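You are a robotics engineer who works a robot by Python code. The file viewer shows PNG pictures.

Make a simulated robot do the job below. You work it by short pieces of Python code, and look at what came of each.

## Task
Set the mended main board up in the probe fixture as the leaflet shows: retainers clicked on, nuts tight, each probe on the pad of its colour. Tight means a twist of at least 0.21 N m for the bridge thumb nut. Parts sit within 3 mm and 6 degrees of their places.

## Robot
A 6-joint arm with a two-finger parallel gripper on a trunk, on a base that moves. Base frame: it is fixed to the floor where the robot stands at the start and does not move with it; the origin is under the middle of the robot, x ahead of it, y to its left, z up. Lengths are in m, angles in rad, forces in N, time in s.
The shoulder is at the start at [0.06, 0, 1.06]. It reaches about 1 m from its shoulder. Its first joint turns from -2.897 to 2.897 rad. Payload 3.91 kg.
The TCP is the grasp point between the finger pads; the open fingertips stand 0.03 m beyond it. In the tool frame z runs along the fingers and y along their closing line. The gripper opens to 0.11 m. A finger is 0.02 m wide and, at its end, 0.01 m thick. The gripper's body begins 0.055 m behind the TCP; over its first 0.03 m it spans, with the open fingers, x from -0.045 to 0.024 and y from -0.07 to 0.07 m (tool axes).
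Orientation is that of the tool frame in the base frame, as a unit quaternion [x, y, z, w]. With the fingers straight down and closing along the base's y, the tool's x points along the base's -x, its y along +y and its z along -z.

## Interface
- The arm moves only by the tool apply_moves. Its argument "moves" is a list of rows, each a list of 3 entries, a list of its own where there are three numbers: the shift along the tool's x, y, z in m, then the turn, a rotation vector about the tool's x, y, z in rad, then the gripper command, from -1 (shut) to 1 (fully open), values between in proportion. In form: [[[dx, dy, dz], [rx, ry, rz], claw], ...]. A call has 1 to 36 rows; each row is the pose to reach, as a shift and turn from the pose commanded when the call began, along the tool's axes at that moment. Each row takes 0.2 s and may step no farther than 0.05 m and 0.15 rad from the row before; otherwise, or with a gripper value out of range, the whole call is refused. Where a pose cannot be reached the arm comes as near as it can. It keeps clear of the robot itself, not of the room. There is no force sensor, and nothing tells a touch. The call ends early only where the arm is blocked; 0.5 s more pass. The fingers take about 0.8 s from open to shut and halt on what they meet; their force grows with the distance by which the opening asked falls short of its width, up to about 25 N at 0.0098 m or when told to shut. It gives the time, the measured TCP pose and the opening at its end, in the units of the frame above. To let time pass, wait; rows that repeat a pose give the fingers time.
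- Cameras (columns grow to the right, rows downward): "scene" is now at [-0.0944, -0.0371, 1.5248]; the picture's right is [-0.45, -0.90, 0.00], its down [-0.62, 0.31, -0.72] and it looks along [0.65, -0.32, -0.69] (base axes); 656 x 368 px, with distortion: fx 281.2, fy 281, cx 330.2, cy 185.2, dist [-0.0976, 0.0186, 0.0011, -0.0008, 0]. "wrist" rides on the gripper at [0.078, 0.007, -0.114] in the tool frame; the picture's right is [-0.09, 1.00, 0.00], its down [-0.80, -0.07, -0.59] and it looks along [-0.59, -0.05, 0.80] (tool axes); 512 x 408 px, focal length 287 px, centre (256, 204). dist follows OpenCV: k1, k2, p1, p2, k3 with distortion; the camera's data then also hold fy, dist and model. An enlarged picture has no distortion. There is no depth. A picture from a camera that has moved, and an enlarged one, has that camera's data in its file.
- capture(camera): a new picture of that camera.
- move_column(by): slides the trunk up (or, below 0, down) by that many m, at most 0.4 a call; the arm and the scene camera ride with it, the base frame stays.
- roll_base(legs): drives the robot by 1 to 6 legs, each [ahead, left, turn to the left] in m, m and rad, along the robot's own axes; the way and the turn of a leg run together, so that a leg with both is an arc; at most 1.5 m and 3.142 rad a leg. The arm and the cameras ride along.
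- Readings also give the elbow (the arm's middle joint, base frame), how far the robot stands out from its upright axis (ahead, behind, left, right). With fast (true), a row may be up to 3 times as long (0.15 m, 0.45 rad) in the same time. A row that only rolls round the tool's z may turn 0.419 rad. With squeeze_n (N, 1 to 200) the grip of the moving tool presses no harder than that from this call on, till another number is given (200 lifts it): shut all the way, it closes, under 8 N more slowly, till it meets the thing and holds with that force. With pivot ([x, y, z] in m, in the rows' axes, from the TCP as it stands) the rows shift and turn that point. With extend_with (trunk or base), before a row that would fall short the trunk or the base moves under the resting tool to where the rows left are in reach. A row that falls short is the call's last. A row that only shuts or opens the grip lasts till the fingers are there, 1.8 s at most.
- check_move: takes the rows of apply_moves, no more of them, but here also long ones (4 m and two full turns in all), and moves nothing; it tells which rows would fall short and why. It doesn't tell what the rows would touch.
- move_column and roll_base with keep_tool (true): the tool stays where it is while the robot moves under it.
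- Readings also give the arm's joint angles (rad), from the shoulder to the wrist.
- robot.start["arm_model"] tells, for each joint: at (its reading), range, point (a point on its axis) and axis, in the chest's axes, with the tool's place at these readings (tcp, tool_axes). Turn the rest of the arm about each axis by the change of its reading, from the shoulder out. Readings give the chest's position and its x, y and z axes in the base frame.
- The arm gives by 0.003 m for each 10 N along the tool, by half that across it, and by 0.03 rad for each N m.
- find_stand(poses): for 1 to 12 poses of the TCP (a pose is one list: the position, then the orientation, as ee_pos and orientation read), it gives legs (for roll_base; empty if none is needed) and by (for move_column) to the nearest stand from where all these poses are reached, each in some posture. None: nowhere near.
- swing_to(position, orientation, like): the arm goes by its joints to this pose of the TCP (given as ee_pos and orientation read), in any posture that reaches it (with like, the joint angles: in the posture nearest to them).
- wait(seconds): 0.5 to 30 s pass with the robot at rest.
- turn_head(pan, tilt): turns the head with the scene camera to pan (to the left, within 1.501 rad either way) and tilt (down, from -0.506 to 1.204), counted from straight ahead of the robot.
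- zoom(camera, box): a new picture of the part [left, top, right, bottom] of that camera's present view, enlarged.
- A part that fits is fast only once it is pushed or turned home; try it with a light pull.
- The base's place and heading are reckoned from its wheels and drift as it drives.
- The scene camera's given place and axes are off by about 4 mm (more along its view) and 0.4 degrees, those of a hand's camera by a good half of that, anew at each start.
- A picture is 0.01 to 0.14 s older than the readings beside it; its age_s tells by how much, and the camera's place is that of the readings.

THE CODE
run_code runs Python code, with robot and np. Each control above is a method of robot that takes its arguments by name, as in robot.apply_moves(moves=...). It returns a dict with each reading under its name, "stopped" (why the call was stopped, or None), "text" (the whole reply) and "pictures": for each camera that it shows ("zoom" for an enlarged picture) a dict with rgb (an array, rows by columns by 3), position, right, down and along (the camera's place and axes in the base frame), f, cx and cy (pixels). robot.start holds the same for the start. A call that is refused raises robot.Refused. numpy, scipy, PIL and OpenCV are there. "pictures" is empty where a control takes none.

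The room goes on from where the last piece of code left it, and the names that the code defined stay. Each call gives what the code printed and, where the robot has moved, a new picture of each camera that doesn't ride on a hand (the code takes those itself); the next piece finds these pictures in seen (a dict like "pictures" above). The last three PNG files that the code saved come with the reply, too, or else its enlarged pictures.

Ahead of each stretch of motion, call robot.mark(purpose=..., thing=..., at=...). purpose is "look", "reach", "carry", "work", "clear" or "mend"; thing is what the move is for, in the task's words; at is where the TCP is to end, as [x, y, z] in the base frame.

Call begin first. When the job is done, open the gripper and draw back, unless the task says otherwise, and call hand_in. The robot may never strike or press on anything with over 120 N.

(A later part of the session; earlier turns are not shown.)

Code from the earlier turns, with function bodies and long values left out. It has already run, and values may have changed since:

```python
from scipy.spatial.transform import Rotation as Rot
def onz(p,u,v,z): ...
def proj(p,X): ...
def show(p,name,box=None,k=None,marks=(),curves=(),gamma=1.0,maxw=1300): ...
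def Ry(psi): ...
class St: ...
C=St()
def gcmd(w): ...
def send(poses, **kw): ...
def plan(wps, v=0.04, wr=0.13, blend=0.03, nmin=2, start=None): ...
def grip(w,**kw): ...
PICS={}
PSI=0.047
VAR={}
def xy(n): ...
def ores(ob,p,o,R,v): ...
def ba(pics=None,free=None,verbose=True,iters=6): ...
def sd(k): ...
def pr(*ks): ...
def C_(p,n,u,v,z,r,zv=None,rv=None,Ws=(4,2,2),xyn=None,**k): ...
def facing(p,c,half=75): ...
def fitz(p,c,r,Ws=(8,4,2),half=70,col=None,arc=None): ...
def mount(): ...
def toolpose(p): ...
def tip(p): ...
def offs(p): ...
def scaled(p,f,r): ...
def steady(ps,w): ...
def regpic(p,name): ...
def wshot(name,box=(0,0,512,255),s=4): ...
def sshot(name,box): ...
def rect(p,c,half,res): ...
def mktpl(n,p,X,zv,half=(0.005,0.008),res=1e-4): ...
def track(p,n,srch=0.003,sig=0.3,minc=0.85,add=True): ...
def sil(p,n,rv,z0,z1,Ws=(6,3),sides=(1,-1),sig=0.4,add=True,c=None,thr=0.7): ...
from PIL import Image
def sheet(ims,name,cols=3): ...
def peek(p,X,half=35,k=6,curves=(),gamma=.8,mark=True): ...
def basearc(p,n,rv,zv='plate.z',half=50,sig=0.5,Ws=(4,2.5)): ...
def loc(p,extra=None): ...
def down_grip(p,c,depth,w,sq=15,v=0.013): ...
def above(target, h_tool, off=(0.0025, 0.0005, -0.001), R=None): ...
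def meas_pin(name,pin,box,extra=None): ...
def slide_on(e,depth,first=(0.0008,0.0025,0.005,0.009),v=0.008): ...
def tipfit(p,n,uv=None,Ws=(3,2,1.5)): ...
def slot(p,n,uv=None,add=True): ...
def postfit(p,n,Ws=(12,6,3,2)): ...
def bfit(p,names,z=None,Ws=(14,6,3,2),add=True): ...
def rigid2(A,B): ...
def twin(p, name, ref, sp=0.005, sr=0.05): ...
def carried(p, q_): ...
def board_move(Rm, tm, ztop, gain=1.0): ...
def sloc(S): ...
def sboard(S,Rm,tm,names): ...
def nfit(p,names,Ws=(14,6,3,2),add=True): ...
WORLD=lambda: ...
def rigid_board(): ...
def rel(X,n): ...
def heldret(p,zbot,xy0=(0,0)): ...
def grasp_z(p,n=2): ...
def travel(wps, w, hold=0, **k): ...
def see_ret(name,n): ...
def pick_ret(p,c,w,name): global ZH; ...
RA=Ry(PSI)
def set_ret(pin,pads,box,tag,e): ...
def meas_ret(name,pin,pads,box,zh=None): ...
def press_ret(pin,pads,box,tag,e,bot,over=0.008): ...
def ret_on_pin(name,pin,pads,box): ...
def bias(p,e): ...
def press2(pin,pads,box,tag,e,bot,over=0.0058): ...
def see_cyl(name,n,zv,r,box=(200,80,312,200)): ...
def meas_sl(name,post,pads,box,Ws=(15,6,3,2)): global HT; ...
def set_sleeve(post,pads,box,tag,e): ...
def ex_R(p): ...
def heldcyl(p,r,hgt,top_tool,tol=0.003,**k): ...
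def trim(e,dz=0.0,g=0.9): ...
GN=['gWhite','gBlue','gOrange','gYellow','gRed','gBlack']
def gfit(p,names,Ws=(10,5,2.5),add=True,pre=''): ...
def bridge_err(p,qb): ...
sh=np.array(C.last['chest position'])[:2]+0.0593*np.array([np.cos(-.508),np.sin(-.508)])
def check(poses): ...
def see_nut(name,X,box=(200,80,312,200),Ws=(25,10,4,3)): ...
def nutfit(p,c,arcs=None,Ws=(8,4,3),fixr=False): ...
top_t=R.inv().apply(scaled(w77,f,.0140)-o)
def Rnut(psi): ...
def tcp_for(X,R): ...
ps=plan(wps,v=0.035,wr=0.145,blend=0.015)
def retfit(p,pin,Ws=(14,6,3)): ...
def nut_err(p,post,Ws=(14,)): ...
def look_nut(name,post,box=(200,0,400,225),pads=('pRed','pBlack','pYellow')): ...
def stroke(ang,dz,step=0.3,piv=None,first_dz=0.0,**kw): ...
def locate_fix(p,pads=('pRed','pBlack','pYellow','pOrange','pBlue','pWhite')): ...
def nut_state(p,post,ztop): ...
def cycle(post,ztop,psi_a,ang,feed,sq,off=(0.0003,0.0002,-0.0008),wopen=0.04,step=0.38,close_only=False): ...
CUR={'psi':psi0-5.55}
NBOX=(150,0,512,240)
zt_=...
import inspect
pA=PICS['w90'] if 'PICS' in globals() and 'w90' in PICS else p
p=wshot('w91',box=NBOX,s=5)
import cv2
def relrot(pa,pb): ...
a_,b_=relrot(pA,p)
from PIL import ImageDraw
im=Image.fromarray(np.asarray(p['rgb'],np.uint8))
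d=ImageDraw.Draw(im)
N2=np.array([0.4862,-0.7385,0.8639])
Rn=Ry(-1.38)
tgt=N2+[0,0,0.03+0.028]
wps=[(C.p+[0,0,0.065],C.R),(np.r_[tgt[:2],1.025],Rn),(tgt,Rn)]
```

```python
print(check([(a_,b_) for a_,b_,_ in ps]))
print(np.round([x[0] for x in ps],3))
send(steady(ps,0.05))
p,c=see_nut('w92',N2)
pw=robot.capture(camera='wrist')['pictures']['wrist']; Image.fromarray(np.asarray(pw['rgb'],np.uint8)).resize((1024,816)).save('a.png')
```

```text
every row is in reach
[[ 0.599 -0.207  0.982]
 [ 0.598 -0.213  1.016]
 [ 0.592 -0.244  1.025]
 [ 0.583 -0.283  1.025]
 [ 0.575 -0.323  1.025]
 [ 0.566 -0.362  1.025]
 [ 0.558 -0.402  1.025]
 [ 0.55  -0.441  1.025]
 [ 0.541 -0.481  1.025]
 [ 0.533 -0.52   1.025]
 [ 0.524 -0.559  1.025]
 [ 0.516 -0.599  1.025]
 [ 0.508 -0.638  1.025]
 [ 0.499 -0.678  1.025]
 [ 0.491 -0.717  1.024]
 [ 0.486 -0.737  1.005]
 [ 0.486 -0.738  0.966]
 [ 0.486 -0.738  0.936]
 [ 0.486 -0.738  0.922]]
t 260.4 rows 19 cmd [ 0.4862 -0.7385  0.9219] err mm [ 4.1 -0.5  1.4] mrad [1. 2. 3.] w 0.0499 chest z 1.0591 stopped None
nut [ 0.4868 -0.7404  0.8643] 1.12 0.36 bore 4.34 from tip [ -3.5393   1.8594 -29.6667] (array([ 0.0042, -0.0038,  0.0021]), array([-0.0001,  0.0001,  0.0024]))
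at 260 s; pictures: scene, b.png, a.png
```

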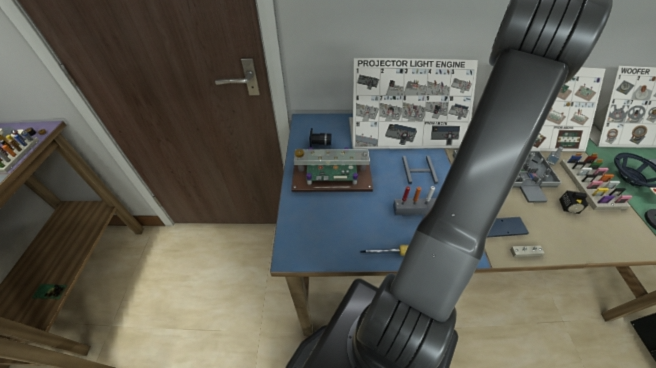

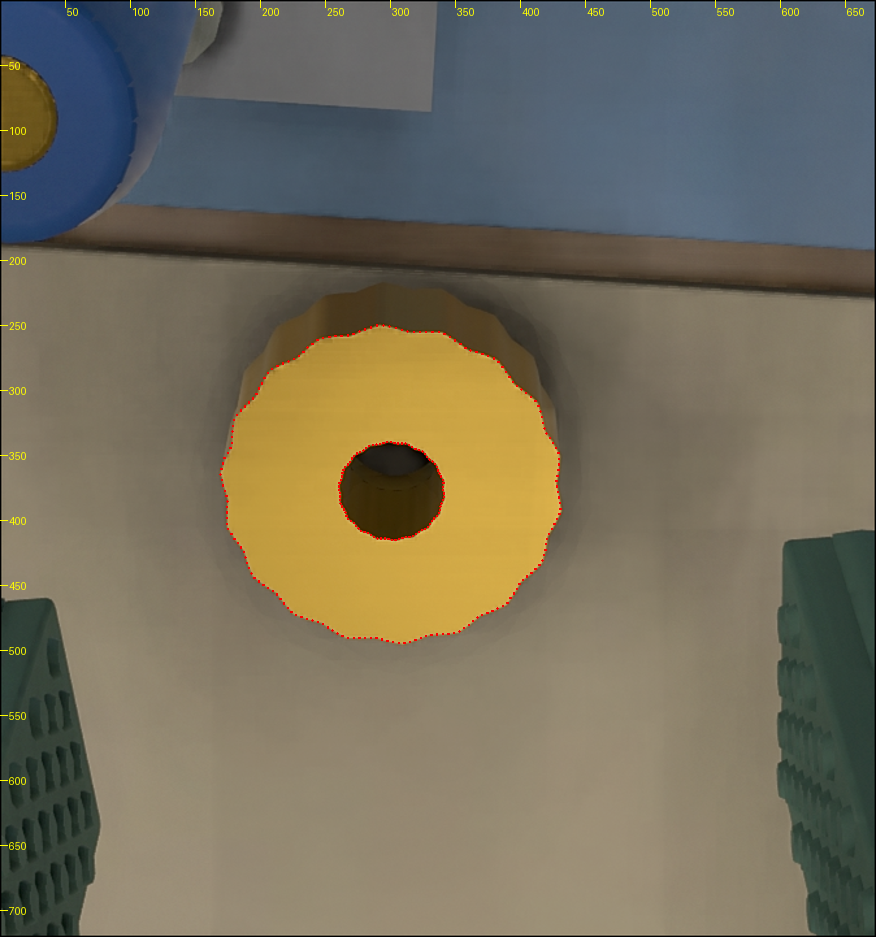

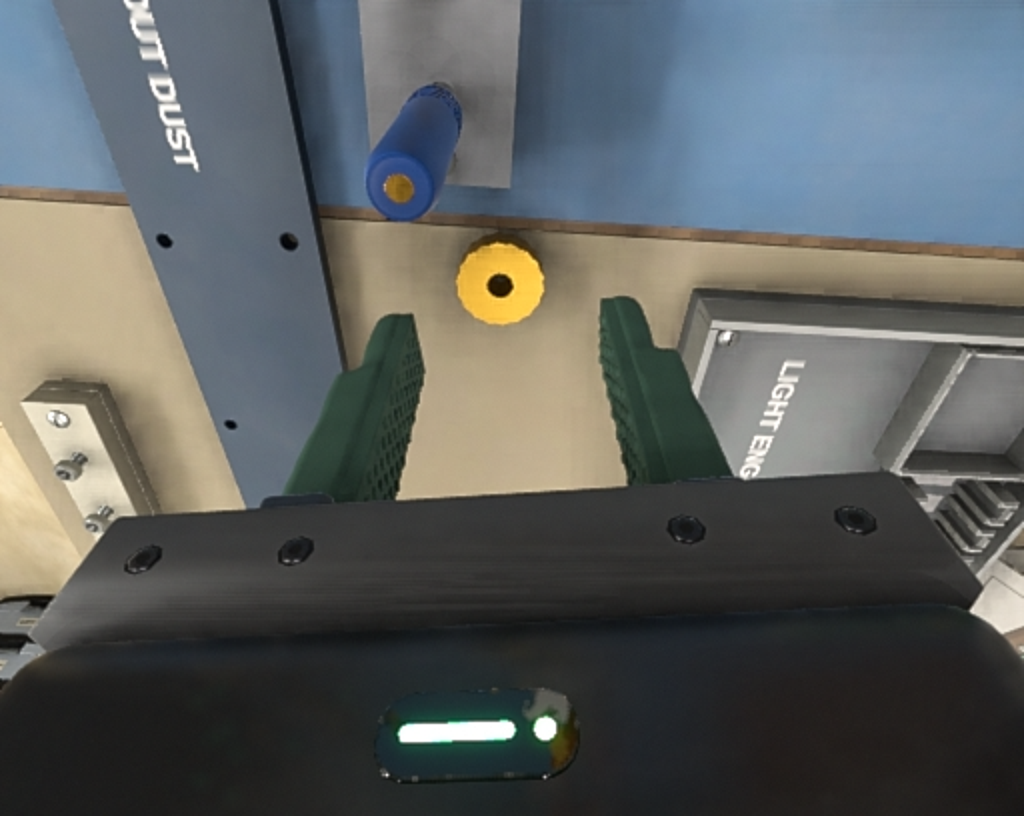

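```python
down_grip(p,c,0.0105,0.05,sq=12)
p=wshot('w93',box=NBOX,s=5); o,R=toolpose(p)
f=nutfit(p,o+R.apply(top_t),arcs=[(-55,55),(125,235)],Ws=(20,)); top=scaled(p,f,.0140); tt=R.inv().apply(top-o); print(tt*1e3,f['res'],top,tip(p))
peek(p,top,170,2.6,[f['E']],mark=False).save('a.png')
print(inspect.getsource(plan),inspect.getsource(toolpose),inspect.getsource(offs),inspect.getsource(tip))
```

```text
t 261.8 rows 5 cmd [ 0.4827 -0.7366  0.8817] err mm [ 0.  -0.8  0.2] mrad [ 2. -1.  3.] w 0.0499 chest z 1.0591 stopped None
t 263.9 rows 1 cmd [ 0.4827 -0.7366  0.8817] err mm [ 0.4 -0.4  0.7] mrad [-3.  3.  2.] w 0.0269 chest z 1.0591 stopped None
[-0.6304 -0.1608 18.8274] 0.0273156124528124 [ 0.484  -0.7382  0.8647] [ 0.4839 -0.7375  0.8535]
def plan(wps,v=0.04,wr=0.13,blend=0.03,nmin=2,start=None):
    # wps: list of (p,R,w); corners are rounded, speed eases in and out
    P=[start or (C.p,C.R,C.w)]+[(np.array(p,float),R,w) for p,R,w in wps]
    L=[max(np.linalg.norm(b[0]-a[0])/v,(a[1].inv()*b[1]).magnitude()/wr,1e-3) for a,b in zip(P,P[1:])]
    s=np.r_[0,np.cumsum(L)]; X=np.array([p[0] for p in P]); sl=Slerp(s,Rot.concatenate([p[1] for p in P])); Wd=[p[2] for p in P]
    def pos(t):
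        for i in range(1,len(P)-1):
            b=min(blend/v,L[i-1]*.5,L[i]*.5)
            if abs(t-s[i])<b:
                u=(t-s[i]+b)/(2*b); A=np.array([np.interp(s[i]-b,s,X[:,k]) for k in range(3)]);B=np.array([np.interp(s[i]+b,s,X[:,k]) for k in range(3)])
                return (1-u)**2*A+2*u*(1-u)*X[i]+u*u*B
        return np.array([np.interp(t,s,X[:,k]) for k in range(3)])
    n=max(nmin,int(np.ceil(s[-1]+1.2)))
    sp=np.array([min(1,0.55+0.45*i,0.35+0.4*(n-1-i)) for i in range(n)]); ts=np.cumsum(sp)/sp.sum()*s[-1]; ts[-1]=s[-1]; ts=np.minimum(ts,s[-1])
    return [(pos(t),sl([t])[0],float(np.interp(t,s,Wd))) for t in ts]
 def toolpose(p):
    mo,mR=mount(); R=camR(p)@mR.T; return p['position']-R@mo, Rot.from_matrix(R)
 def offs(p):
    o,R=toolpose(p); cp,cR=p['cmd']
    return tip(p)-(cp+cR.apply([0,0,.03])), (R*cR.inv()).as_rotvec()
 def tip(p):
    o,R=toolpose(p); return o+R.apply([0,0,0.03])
at 264 s; pictures: scene, a.png
```

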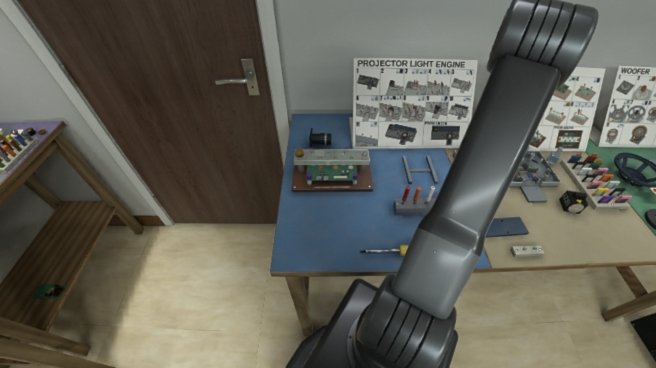

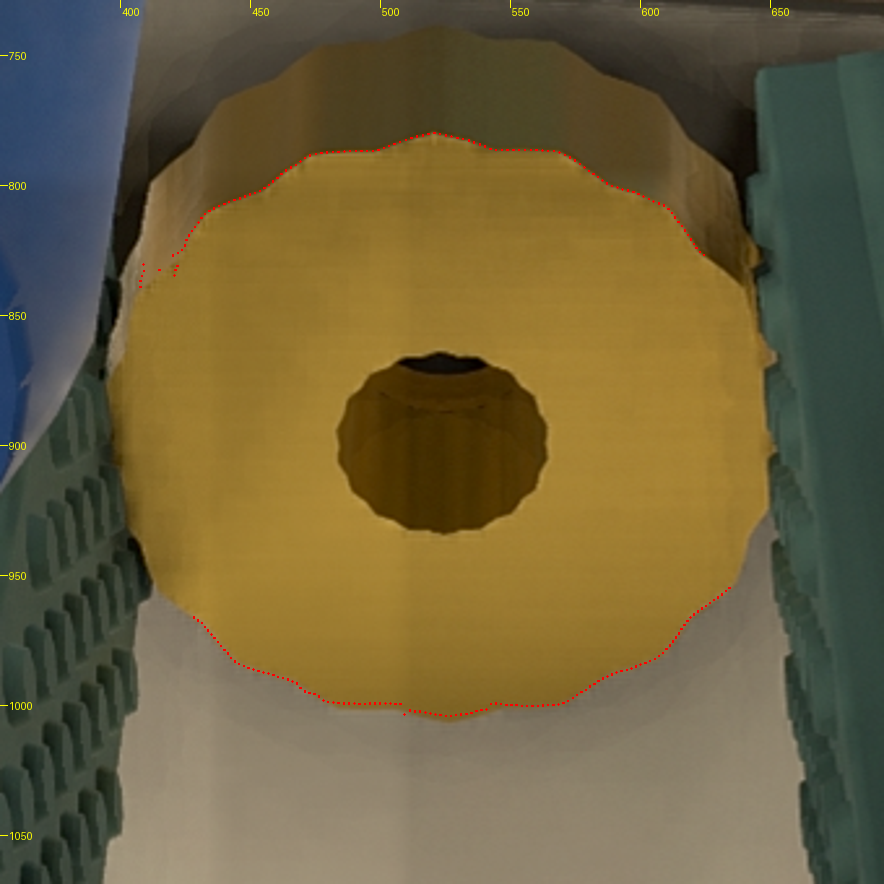

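```python
top_t=tt.copy(); NB=top_t+R.inv().apply([0,0,-0.014]); print(NB*1e3)
bearR=np.arctan2(xy('postR')[1]-sh[1],xy('postR')[0]-sh[0]); psiB=bearR+2.8; print(bearR,psiB)
Rt=Ry(psiB); tgt=above(np.r_[xy('postR'),VAR['postTop.z']+0.005],NB,off=np.array([0.001,0.0005,-0.0005]),R=Rt)
robot.mark(purpose='carry',thing='second bridge thumb nut',at=[float(x) for x in tgt-[0,0,0.014]])
R0=C.R
ps=plan([(np.r_[C.p[:2],1.02],R0,0),(np.r_[tgt[:2],1.02],R0,0),(tgt,R0,0)],v=0.033)
n=len(ps); sp=np.array([0,0.15,0.55]+[1]*(n-7)+[0.8,0.45,0.1,0]); fr=np.cumsum(sp)/sp.sum()
ps=[(a_,Ry(-1.38+(psiB+1.38)*t),0.0) for (a_,_,_),t in zip(ps,fr)]
print(n,(psiB+1.38)/sp.sum()); print(np.round([x[0] for x in ps],3)); print(check([(a_,b_) for a_,b_,_ in ps[:8]]))
```

```text
[-0.6163 -0.0597 32.827 ]
0.05649851509881335 2.856498515098813
18 0.32463590154013894
[[ 0.483 -0.737  0.899]
 [ 0.483 -0.737  0.931]
 [ 0.483 -0.737  0.963]
 [ 0.483 -0.736  0.995]
 [ 0.487 -0.726  1.016]
 [ 0.497 -0.7    1.02 ]
 [ 0.508 -0.67   1.02 ]
 [ 0.52  -0.64   1.02 ]
 [ 0.531 -0.61   1.02 ]
 [ 0.543 -0.581  1.02 ]
 [ 0.554 -0.551  1.02 ]
 [ 0.565 -0.521  1.02 ]
 [ 0.577 -0.491  1.02 ]
 [ 0.588 -0.461  1.02 ]
 [ 0.6   -0.431  1.02 ]
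 [ 0.608 -0.41   1.011]
 [ 0.609 -0.408  0.989]
 [ 0.609 -0.408  0.978]]
every row is in reach
at 264 s; pictures: scene
```

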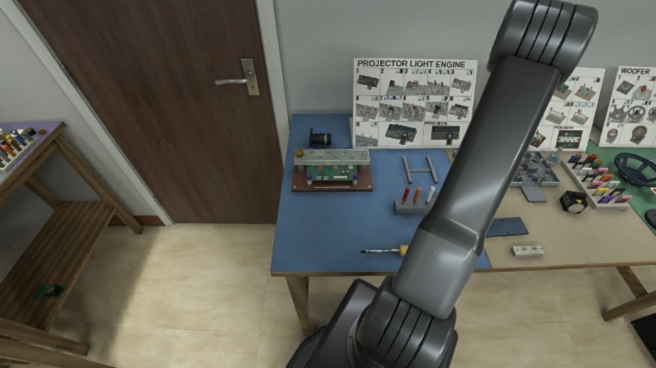

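```python
send(ps,fast=True); CUR['psi']=psiB; print(C.last['joint angles'])
p=wshot('w94',box=(0,0,512,240),s=4)
marks=[np.r_[xy(k),VAR['br1.z']] for k in ['ngBlue','ngWhite','ngYellow','ngOrange']]
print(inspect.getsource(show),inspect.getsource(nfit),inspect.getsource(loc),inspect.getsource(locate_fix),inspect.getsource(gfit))
show(p,'b.png',k=0.7)
```

```text
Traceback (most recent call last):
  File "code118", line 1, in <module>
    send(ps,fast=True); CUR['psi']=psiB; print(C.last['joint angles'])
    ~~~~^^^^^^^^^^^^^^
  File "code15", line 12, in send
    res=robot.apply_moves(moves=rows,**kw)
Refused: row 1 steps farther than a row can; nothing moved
at 264 s; pictures: scene
```

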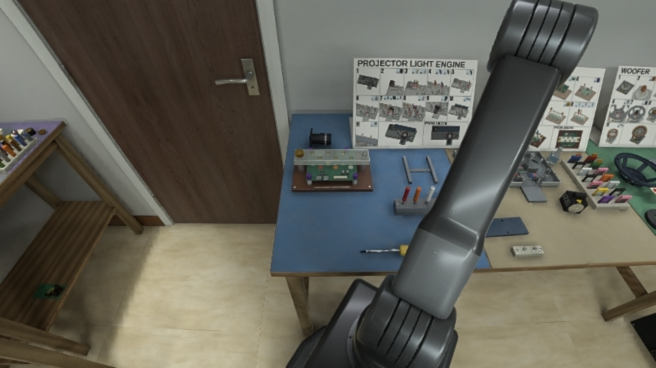

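```python
print(C.p,C.R.as_quat(),Ry(-1.38).as_quat())
for p_,R_,w_ in ps: print(np.round(C.R.inv().apply(p_-C.p),4),np.round((C.R.inv()*R_).as_rotvec(),3),gcmd(w_))
```

```text
[ 0.4827 -0.7366  0.8817] [0.6365 0.7712 0.     0.    ] [0.9819 0.1896 0.     0.    ]
[ 0.      0.     -0.0176] [0.   0.   1.38] -1.0
[ 0.      0.     -0.0496] [0.    0.    1.331] -1.0
[ 0.      0.     -0.0816] [0.    0.    1.153] -1.0
[ 0.0002  0.0001 -0.1133] [0.    0.    0.828] -1.0
[ 0.0098  0.0061 -0.134 ] [0.    0.    0.503] -1.0
[ 0.0333  0.0207 -0.1383] [0.    0.    0.179] -1.0
[ 0.0605  0.0377 -0.1383] [ 0.     0.    -0.146] -1.0
[ 0.0876  0.0546 -0.1383] [ 0.    0.   -0.47] -1.0
[ 0.1148  0.0715 -0.1383] [ 0.     0.    -0.795] -1.0
[ 0.1419  0.0884 -0.1383] [ 0.    0.   -1.12] -1.0
[ 0.1691  0.1053 -0.1383] [ 0.     0.    -1.444] -1.0
[ 0.1962  0.1222 -0.1383] [ 0.     0.    -1.769] -1.0
[ 0.2234  0.1391 -0.1383] [ 0.     0.    -2.094] -1.0
[ 0.2505  0.156  -0.1383] [ 0.     0.    -2.418] -1.0
[ 0.2777  0.1729 -0.1383] [ 0.     0.    -2.678] -1.0
[ 0.2971  0.1851 -0.1292] [ 0.     0.    -2.824] -1.0
[ 0.2992  0.1863 -0.1077] [ 0.     0.    -2.856] -1.0
[ 0.2992  0.1863 -0.0965] [ 0.     0.    -2.856] -1.0
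at 264 s; pictures: none, as the robot has not moved
```

```python
R0=Rot.from_euler('z',1.38)*Rn; print(R0.as_quat(),(Ry(PSI)*RA.inv()).magnitude()); assert (Ry(PSI)*RA.inv()).magnitude()<1e-6
Rt=Ry(psiB); tgt=above(np.r_[xy('postR'),VAR['postTop.z']+0.005],NB,off=np.array([0.001,0.0005,-0.0005]),R=Rt)
robot.mark(purpose='carry',thing='second bridge thumb nut',at=[float(x) for x in tgt-[0,0,0.014]])
ps=plan([(np.r_[C.p[:2],1.02],Rn,0),(np.r_[tgt[:2],1.02],Rn,0),(tgt,Rn,0)],v=0.033)
n=len(ps); sp=np.array([0,0.15,0.55]+[1]*(n-7)+[0.8,0.45,0.1,0]); fr=np.cumsum(sp)/sp.sum()
ps=[(a_,Ry(-1.38+(psiB+1.38)*t),0.0) for (a_,_,_),t in zip(ps,fr)]
send(ps,fast=True); CUR['psi']=psiB; print(C.last['joint angles'])
p=wshot('w94',box=(0,0,512,240),s=4)
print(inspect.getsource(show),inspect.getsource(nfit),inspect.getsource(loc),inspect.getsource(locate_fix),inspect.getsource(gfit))
show(p,'b.png',k=0.7)
```

```text
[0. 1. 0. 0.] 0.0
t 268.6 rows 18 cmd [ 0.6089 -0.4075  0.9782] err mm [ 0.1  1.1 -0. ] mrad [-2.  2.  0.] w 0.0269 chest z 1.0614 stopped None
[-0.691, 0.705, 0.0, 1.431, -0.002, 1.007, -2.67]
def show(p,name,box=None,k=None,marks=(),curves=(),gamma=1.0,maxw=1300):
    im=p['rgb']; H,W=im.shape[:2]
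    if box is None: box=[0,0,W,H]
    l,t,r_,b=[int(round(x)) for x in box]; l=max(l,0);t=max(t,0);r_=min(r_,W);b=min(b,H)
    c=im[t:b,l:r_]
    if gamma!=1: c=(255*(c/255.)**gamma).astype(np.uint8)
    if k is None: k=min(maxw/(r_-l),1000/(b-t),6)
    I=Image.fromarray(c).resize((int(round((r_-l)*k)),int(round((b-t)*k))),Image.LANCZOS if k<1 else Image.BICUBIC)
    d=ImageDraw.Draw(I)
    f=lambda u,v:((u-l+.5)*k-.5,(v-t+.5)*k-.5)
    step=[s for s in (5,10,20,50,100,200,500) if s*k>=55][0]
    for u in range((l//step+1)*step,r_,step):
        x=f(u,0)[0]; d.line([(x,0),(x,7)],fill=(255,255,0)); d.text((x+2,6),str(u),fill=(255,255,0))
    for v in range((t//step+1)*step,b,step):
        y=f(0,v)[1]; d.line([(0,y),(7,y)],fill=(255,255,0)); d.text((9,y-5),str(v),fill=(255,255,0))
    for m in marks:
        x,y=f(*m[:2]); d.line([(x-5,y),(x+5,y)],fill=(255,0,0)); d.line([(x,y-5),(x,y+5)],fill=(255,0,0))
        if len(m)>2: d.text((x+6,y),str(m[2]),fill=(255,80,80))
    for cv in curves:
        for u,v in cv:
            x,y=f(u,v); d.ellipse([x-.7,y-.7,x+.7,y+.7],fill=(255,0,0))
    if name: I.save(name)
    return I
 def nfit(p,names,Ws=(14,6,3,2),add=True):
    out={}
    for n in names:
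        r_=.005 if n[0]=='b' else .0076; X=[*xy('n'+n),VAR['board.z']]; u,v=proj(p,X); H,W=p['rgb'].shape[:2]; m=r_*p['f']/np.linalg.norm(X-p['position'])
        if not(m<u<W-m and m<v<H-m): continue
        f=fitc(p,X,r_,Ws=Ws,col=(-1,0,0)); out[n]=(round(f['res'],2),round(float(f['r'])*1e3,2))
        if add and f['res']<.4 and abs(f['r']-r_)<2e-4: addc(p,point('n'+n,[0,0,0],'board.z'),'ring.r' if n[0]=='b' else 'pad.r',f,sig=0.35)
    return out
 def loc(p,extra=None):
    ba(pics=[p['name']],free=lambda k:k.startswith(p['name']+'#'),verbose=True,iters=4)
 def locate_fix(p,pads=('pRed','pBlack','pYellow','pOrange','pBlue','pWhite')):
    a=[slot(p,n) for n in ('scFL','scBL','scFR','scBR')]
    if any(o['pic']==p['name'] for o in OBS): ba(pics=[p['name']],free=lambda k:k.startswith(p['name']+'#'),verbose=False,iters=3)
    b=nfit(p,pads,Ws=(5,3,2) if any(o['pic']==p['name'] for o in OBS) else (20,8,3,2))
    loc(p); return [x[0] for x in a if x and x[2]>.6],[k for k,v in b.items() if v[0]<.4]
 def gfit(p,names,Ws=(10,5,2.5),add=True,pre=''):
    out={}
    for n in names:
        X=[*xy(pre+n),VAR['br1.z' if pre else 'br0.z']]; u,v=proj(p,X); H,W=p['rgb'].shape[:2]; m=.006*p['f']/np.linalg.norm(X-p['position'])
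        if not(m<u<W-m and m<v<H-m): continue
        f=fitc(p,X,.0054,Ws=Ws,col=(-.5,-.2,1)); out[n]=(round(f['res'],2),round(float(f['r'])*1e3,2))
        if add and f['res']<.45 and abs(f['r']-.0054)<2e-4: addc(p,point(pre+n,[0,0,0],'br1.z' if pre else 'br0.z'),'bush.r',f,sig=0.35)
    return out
at 269 s; pictures: scene, b.png
```

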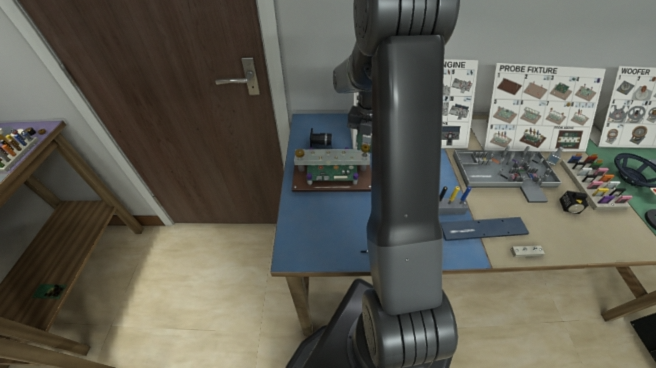

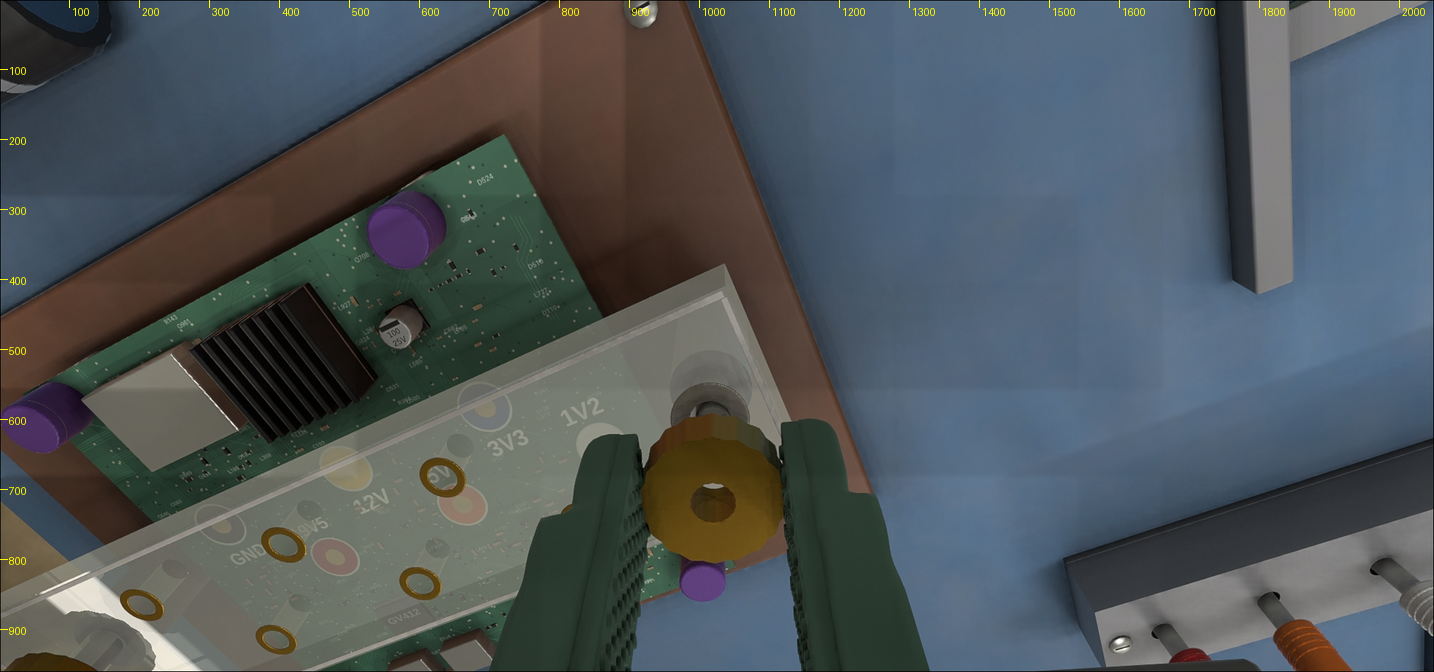

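```python
print(nfit(p,('pRed','pOrange','pBlack','pYellow','pBlue'),Ws=(20,8,3,2)))
print(slot(p,'scBR'))
loc(p)
print(gfit(p,GN,pre='n',add=False))
e,f=nut_err(p,'postR')
X=np.r_[xy('postR'),VAR['br1.z']]
th=np.linspace(0,2*np.pi,80); ring=lambda X,r:proj(p,np.c_[X[0]+r*np.cos(th),X[1]+r*np.sin(th),np.full(80,X[2])])
peek(p,[*xy('postR'),VAR['postTop.z']],150,3,[f['E'],ring(X,.004),ring(X,.0085)],mark=False).save('a.png')
```

```text
{'pRed': (0.07, 7.57), 'pOrange': (0.06, 7.56), 'pBlack': (0.08, 7.62), 'pYellow': (0.11, 7.58), 'pBlue': (0.12, 7.6)}
None
rms 0.36 worst [(np.float64(0.6), 'w94', 'npOrange.x', 'c'), (np.float64(0.4), 'w94', 'npRed.x', 'c'), (np.float64(0.2), 'w94', 'npYellow.x', 'c'), (np.float64(0.2), 'w94', 'npBlack.x', 'c'), (np.float64(0.1), 'w94', 'npBlue.x', 'c')]
{'gWhite': (0.34, 18.64), 'gBlue': (0.08, 5.37), 'gOrange': (0.09, 5.37), 'gYellow': (0.11, 5.37), 'gRed': (0.14, 5.37), 'gBlack': (0.14, 5.38)}
nut top tool [-0.55 -0.15 18.59] res 0.037 phi 19.67 post-bottom [ 1.22 -0.15 -5.94] axis lean [-5. -9.] (array([-0.0003,  0.0007,  0.0002]), array([-0.002 ,  0.0043, -0.0011]))
at 269 s; pictures: a.png
```

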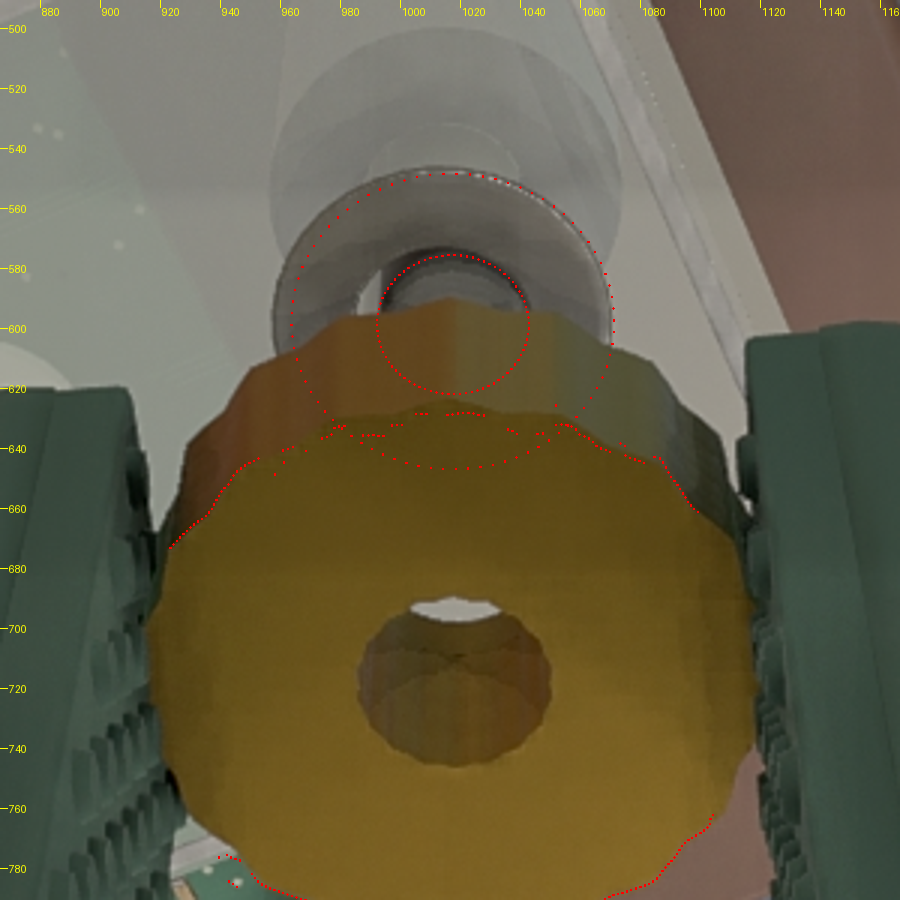

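```python
trim(np.array([0.0016,0.0001]),dz=-0.003)
p=wshot('w95',box=(0,0,400,240),s=5)
print(nfit(p,('pRed','pOrange','pBlack','pYellow','pBlue'),Ws=(20,8,3,2)))
loc(p)
e,f=nut_err(p,'postR')
peek(p,[*xy('postR'),VAR['postTop.z']],170,2.6,[f['E'],ring(X,.004),ring(X,.0085)],mark=False).save('a.png')
```

```text
t 269.3 rows 1 cmd [ 0.6103 -0.4074  0.9752] err mm [ 2.1  0.4 -1. ] mrad [-2.  2.  0.] w 0.0269 chest z 1.0614 stopped None
{'pRed': (0.06, 7.54), 'pOrange': (0.05, 7.53), 'pBlack': (0.13, 7.57), 'pYellow': (0.17, 7.56), 'pBlue': (0.17, 7.57)}
rms 0.48 worst [(np.float64(0.7), 'w95', 'npOrange.x', 'c'), (np.float64(0.7), 'w95', 'npRed.x', 'c'), (np.float64(0.3), 'w95', 'npYellow.x', 'c'), (np.float64(0.2), 'w95', 'npBlue.x', 'c'), (np.float64(0.1), 'w95', 'npBlack.x', 'c')]
nut top tool [-0.53 -0.14 18.54] res 0.037 phi 19.69 post-bottom [-1.19  0.81 -2.57] axis lean [-6. -9.] (array([ 0.0007, -0.0004, -0.0002]), array([-0.0021,  0.005 , -0.0012]))
at 269 s; pictures: scene, a.png
```

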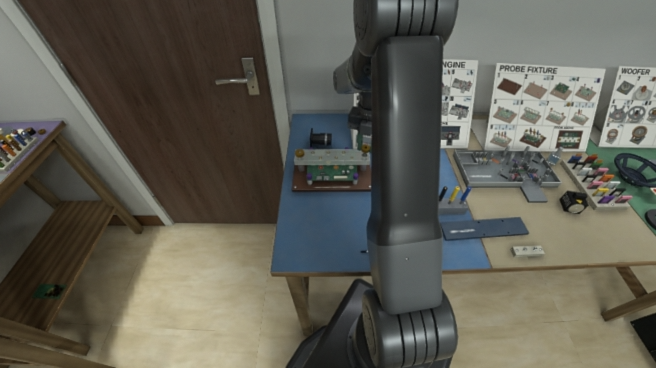

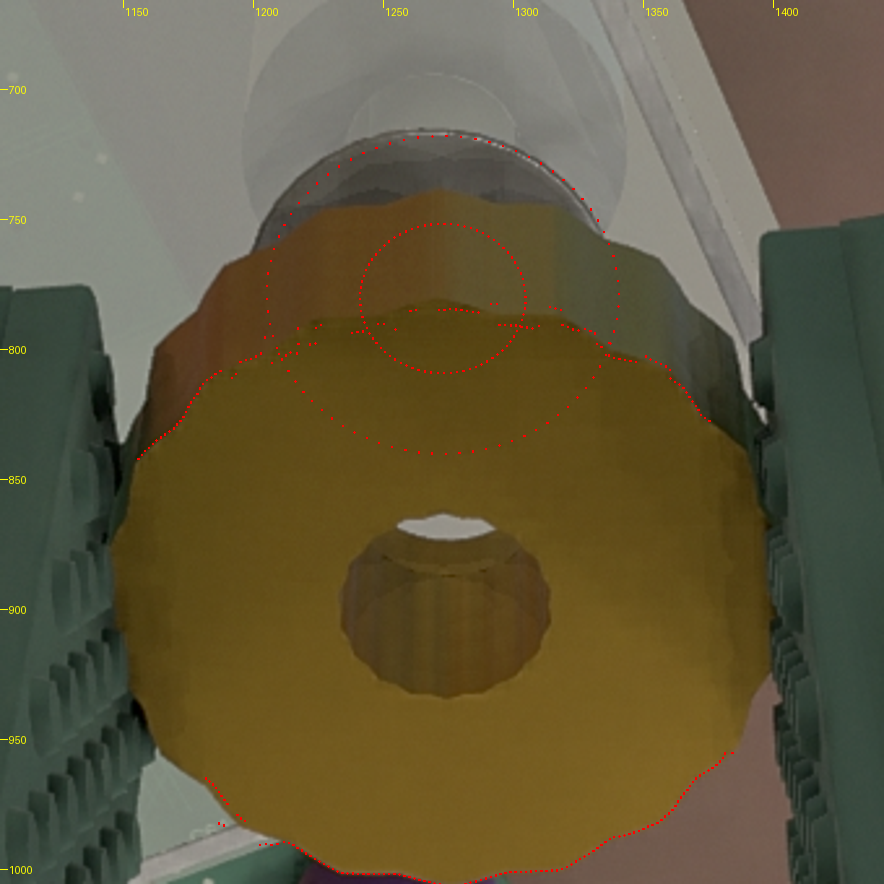

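```python
trim(np.array([-0.0006,0.0009]),dz=-0.001)
p=wshot('w96',box=(0,0,400,240),s=5)
nfit(p,('pRed','pOrange','pBlack','pYellow','pBlue'),Ws=(20,8,3,2))
loc(p)
e,f=nut_err(p,'postR')
peek(p,[*xy('postR'),VAR['postTop.z']],170,2.6,[f['E'],ring(X,.004),ring(X,.0085)],mark=False).save('a.png')
```

```text
t 269.9 rows 1 cmd [ 0.6098 -0.4066  0.9742] err mm [ 2.1  0.3 -0.6] mrad [-2.  2.  0.] w 0.0269 chest z 1.0614 stopped None
rms 0.5 worst [(np.float64(0.8), 'w96', 'npOrange.x', 'c'), (np.float64(0.7), 'w96', 'npRed.x', 'c'), (np.float64(0.3), 'w96', 'npYellow.x', 'c'), (np.float64(0.2), 'w96', 'npBlack.x', 'c'), (np.float64(0.1), 'w96', 'npBlue.x', 'c')]
nut top tool [-0.55 -0.15 18.59] res 0.032 phi 19.71 post-bottom [-1.07  0.19 -0.83] axis lean [ -5. -10.] (array([ 0.0011, -0.0006, -0.0009]), array([-0.0028,  0.0036, -0.0012]))
at 270 s; pictures: scene, a.png
```

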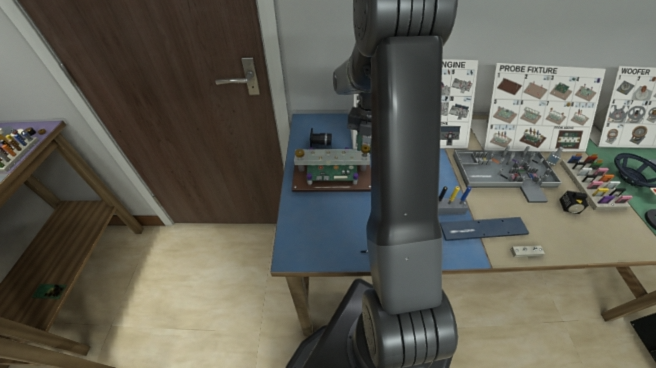

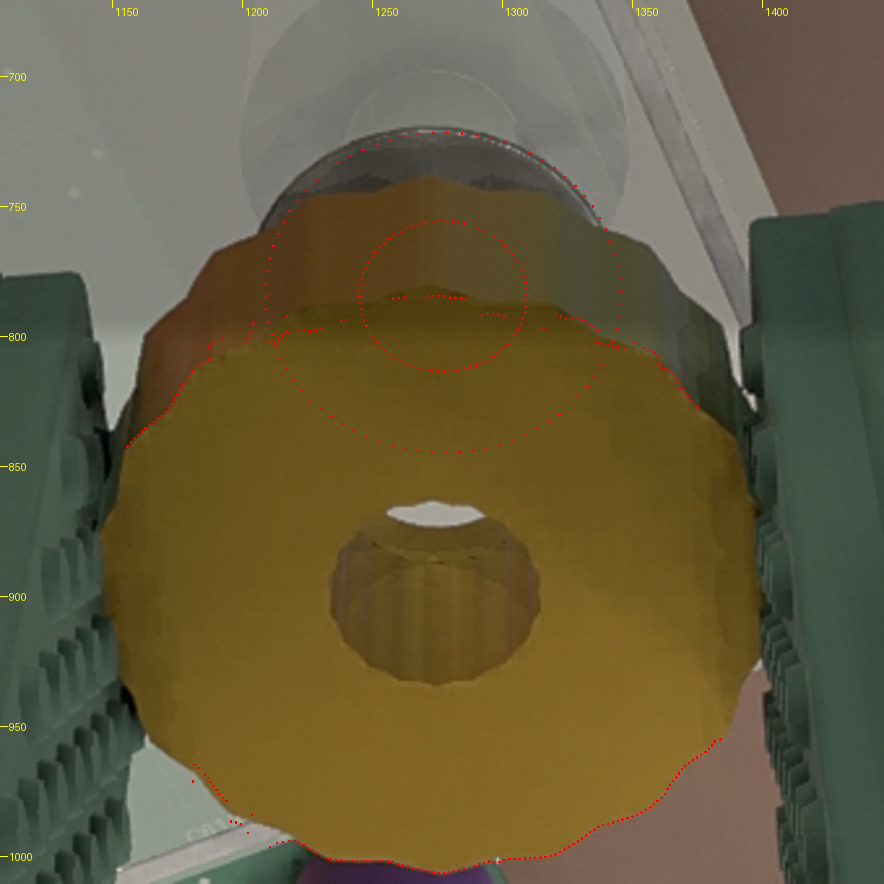

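```python
P1=C.p.copy()
send([(P1+[-0.0003,0.0002,-0.002],C.R,0),(P1+[-0.0003,0.0002,-0.005],C.R,0),(P1+[-0.0003,0.0002,-0.008],C.R,0),(P1+[-0.0003,0.0002,-0.0105],C.R,0)])
p=wshot('w97',box=(0,0,400,240),s=5)
nfit(p,('pRed','pOrange','pBlack','pYellow','pBlue'),Ws=(20,8,3,2))
loc(p)
e,f=nut_err(p,'postR')
peek(p,[*xy('postR'),VAR['postTop.z']],170,2.6,[f['E'],ring(X,.004),ring(X,.0085)],mark=False).save('a.png')
```

```text
t 270.9 rows 4 cmd [ 0.6095 -0.4064  0.9637] err mm [ 1.1  0.  -0.2] mrad [-2.  2.  0.] w 0.0269 chest z 1.0614 stopped None
rms 0.55 worst [(np.float64(0.8), 'w97', 'npOrange.x', 'c'), (np.float64(0.7), 'w97', 'npRed.x', 'c'), (np.float64(0.4), 'w97', 'npYellow.x', 'c'), (np.float64(0.3), 'w97', 'npBlack.x', 'c'), (np.float64(0.2), 'w97', 'npBlue.x', 'c')]
nut top tool [-0.64 -0.1  19.15] res 0.107 phi 19.54 post-bottom [0.12 0.17 9.15] axis lean [ -6. -10.] (array([ 0.0003, -0.0007,  0.0002]), array([-0.003 ,  0.0045, -0.0018]))
Traceback (most recent call last):
  File "code124", line 6, in <module>
    e,f=nut_err(p,'postR')
        ~~~~~~~^^^^^^^^^^^
  File "code101", line 11, in nut_err
    assert f['res']<0.06 and np.abs(tt-top_t).max()<0.003
           ^^^^^^^^^^^^^^^^^^^^^^^^^^^^^^^^^^^^^^^^^^^^^^
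AssertionError
at 271 s; pictures: scene, 1569_zoom.png, 1570_zoom.png, 1571_zoom.png
```

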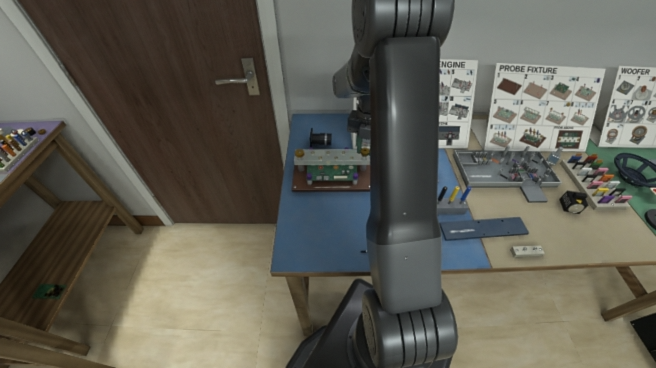

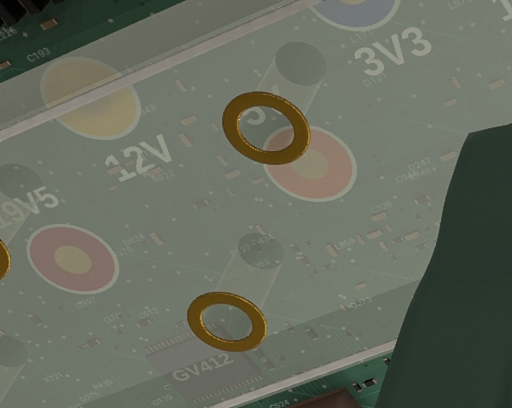

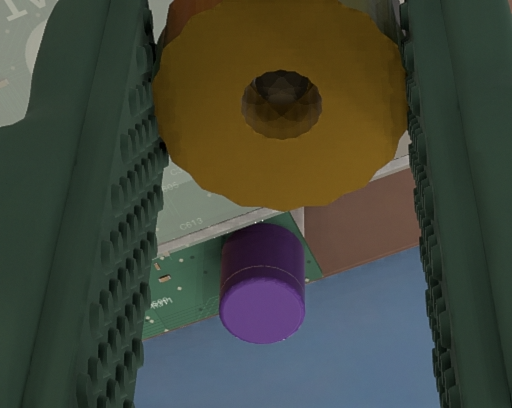

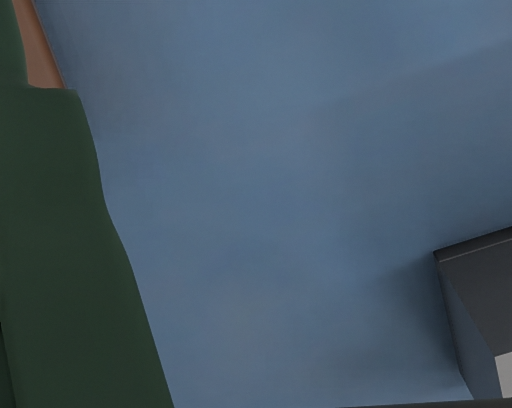

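```python
robot.mark(purpose='work',thing='right bridge thumb nut',at=[float(x) for x in C.p-[0,0,0.005]])
stroke(-5.5,-0.0011,step=0.38,first_dz=-0.0015,fast=True); CUR['psi']-=5.5
print(C.last['joint angles'])
p=wshot('w98',box=NBOX,s=5); zt_,f_=nut_state(p,'postR',VAR['postTop.z']+0.0039)
```

```text
t 274.4 rows 16 cmd [ 0.6095 -0.406   0.9611] err mm [0.6 1.1 2. ] mrad [-1.  4. -3.] w 0.0267 chest z 1.0614 stopped None
[-0.691, 0.735, 0.0, 1.436, 0.002, 0.976, 2.827]
nut top above post top mm: by size 3.72 by place 3.75 phi 4.42 phi in hand 16.05 res 0.017 tips above bridge 6.35 [array([ 0.4, -1.1,  1.1]), array([ 0.3,  6.2, -2.8])]
at 274 s; pictures: scene, a.png
```

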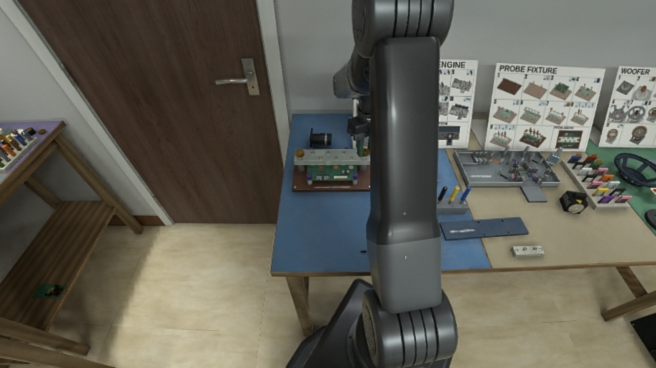

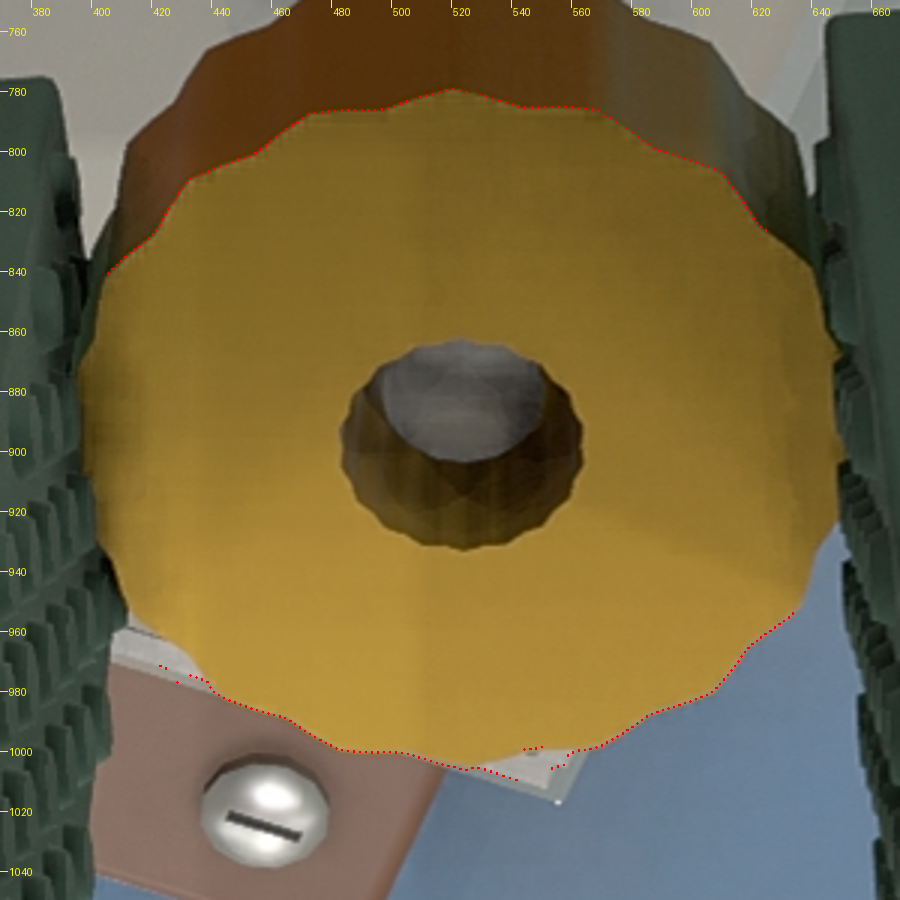

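```python
psiB2=psiB+0.14; offR=np.array([0.0004,-0.0005,-0.0003])
for i,nm in enumerate(['w99','w100']):
    cycle('postR',zt_,psiB2,-5.64,-0.00112,12,off=offR)
    p=wshot(nm,box=NBOX,s=5); zt_n,f_=nut_state(p,'postR',zt_-0.00112); print('advance',(zt_-zt_n)*1e3,C.last['joint angles'])
    assert abs(zt_-zt_n-0.00112)<0.0012
    zt_=0.5*(zt_n+zt_-0.00112)
```

```text
t 282.8 rows 34 cmd [ 0.6089 -0.4063  0.9623] err mm [ 2.5  0.7 -1.1] mrad [-7.  4. -1.] w 0.0268 chest z 1.0614 stopped None
nut top above post top mm: by size 3.61 by place 4.16 phi 17.76 phi in hand 9.43 res 0.02 tips above bridge 6.61 [array([ 0.1, -0.3,  0.2]), array([-5.7,  4.5, -3.6])]
advance -0.23186279881126648 [-0.693, 0.733, 0.0, 1.44, -0.007, 0.97, 2.834]
Traceback (most recent call last):
  File "code126", line 5, in <module>
    assert abs(zt_-zt_n-0.00112)<0.0012
           ^^^^^^^^^^^^^^^^^^^^^^^^^^^^
AssertionError
at 283 s; pictures: scene, a.png
```

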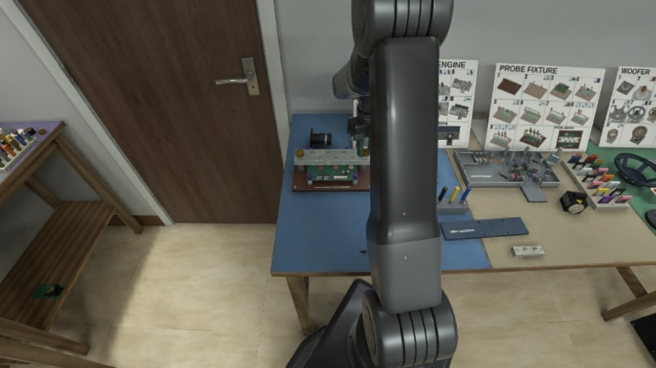

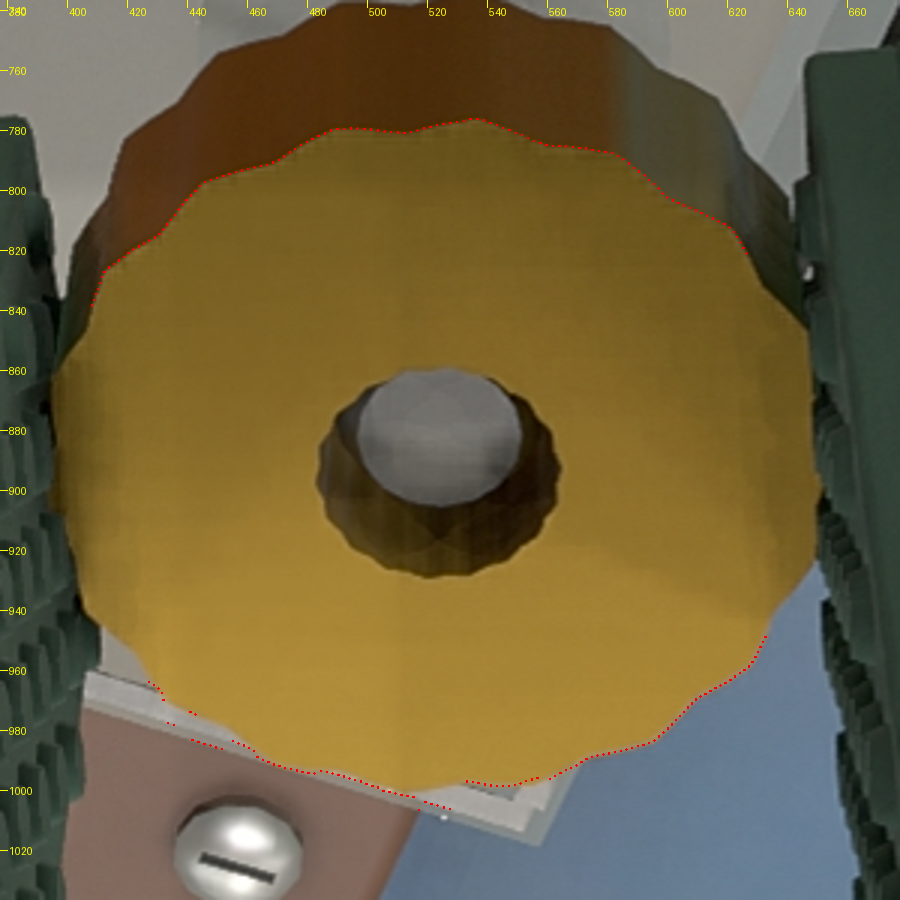

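```python
zt_=VAR['postTop.z']+0.00285
ims=[]
for i,nm in enumerate(['w100','w101']):
    cycle('postR',zt_,psiB2,-5.64,-0.00112,12,off=offR); zt_-=0.00112
    p=wshot(nm,box=NBOX,s=5); zt_n,f_=nut_state(p,'postR',zt_); print(C.last['joint angles'])
    ims.append(show(p,None,box=(460,835,590,950),k=5))
I=Image.new('RGB',(sum(i.width for i in ims),ims[0].height)); x=0
for i in ims: I.paste(i,(x,0)); x+=i.width
I.save('b.png')
```

```text
t 291.3 rows 34 cmd [ 0.6089 -0.4063  0.9614] err mm [ 1.6  0.2 -0.5] mrad [-2.  8. -5.] w 0.0273 chest z 1.0614 stopped None
nut top above post top mm: by size 1.42 by place 1.97 phi 13.74 phi in hand 5.52 res 0.02 tips above bridge 4.61 [array([-0.5, -0.3, -0.9]), array([-4.7,  7.7, -5.6])]
[-0.691, 0.737, 0.0, 1.438, -0.003, 0.974, 2.836]
t 299.6 rows 34 cmd [ 0.6089 -0.4063  0.9603] err mm [-0.  -0.8 -1.4] mrad [-3.  5. -3.] w 0.0268 chest z 1.0613 stopped None
nut top above post top mm: by size 1.16 by place 1.27 phi 3.3 phi in hand 14.95 res 0.018 tips above bridge 4.53 [array([ 0.2, -0.7,  0.1]), array([-2.1,  6.3, -3.4])]
[-0.693, 0.737, 0.0, 1.44, -0.002, 0.969, 2.831]
at 300 s; pictures: scene, a.png, b.png
```

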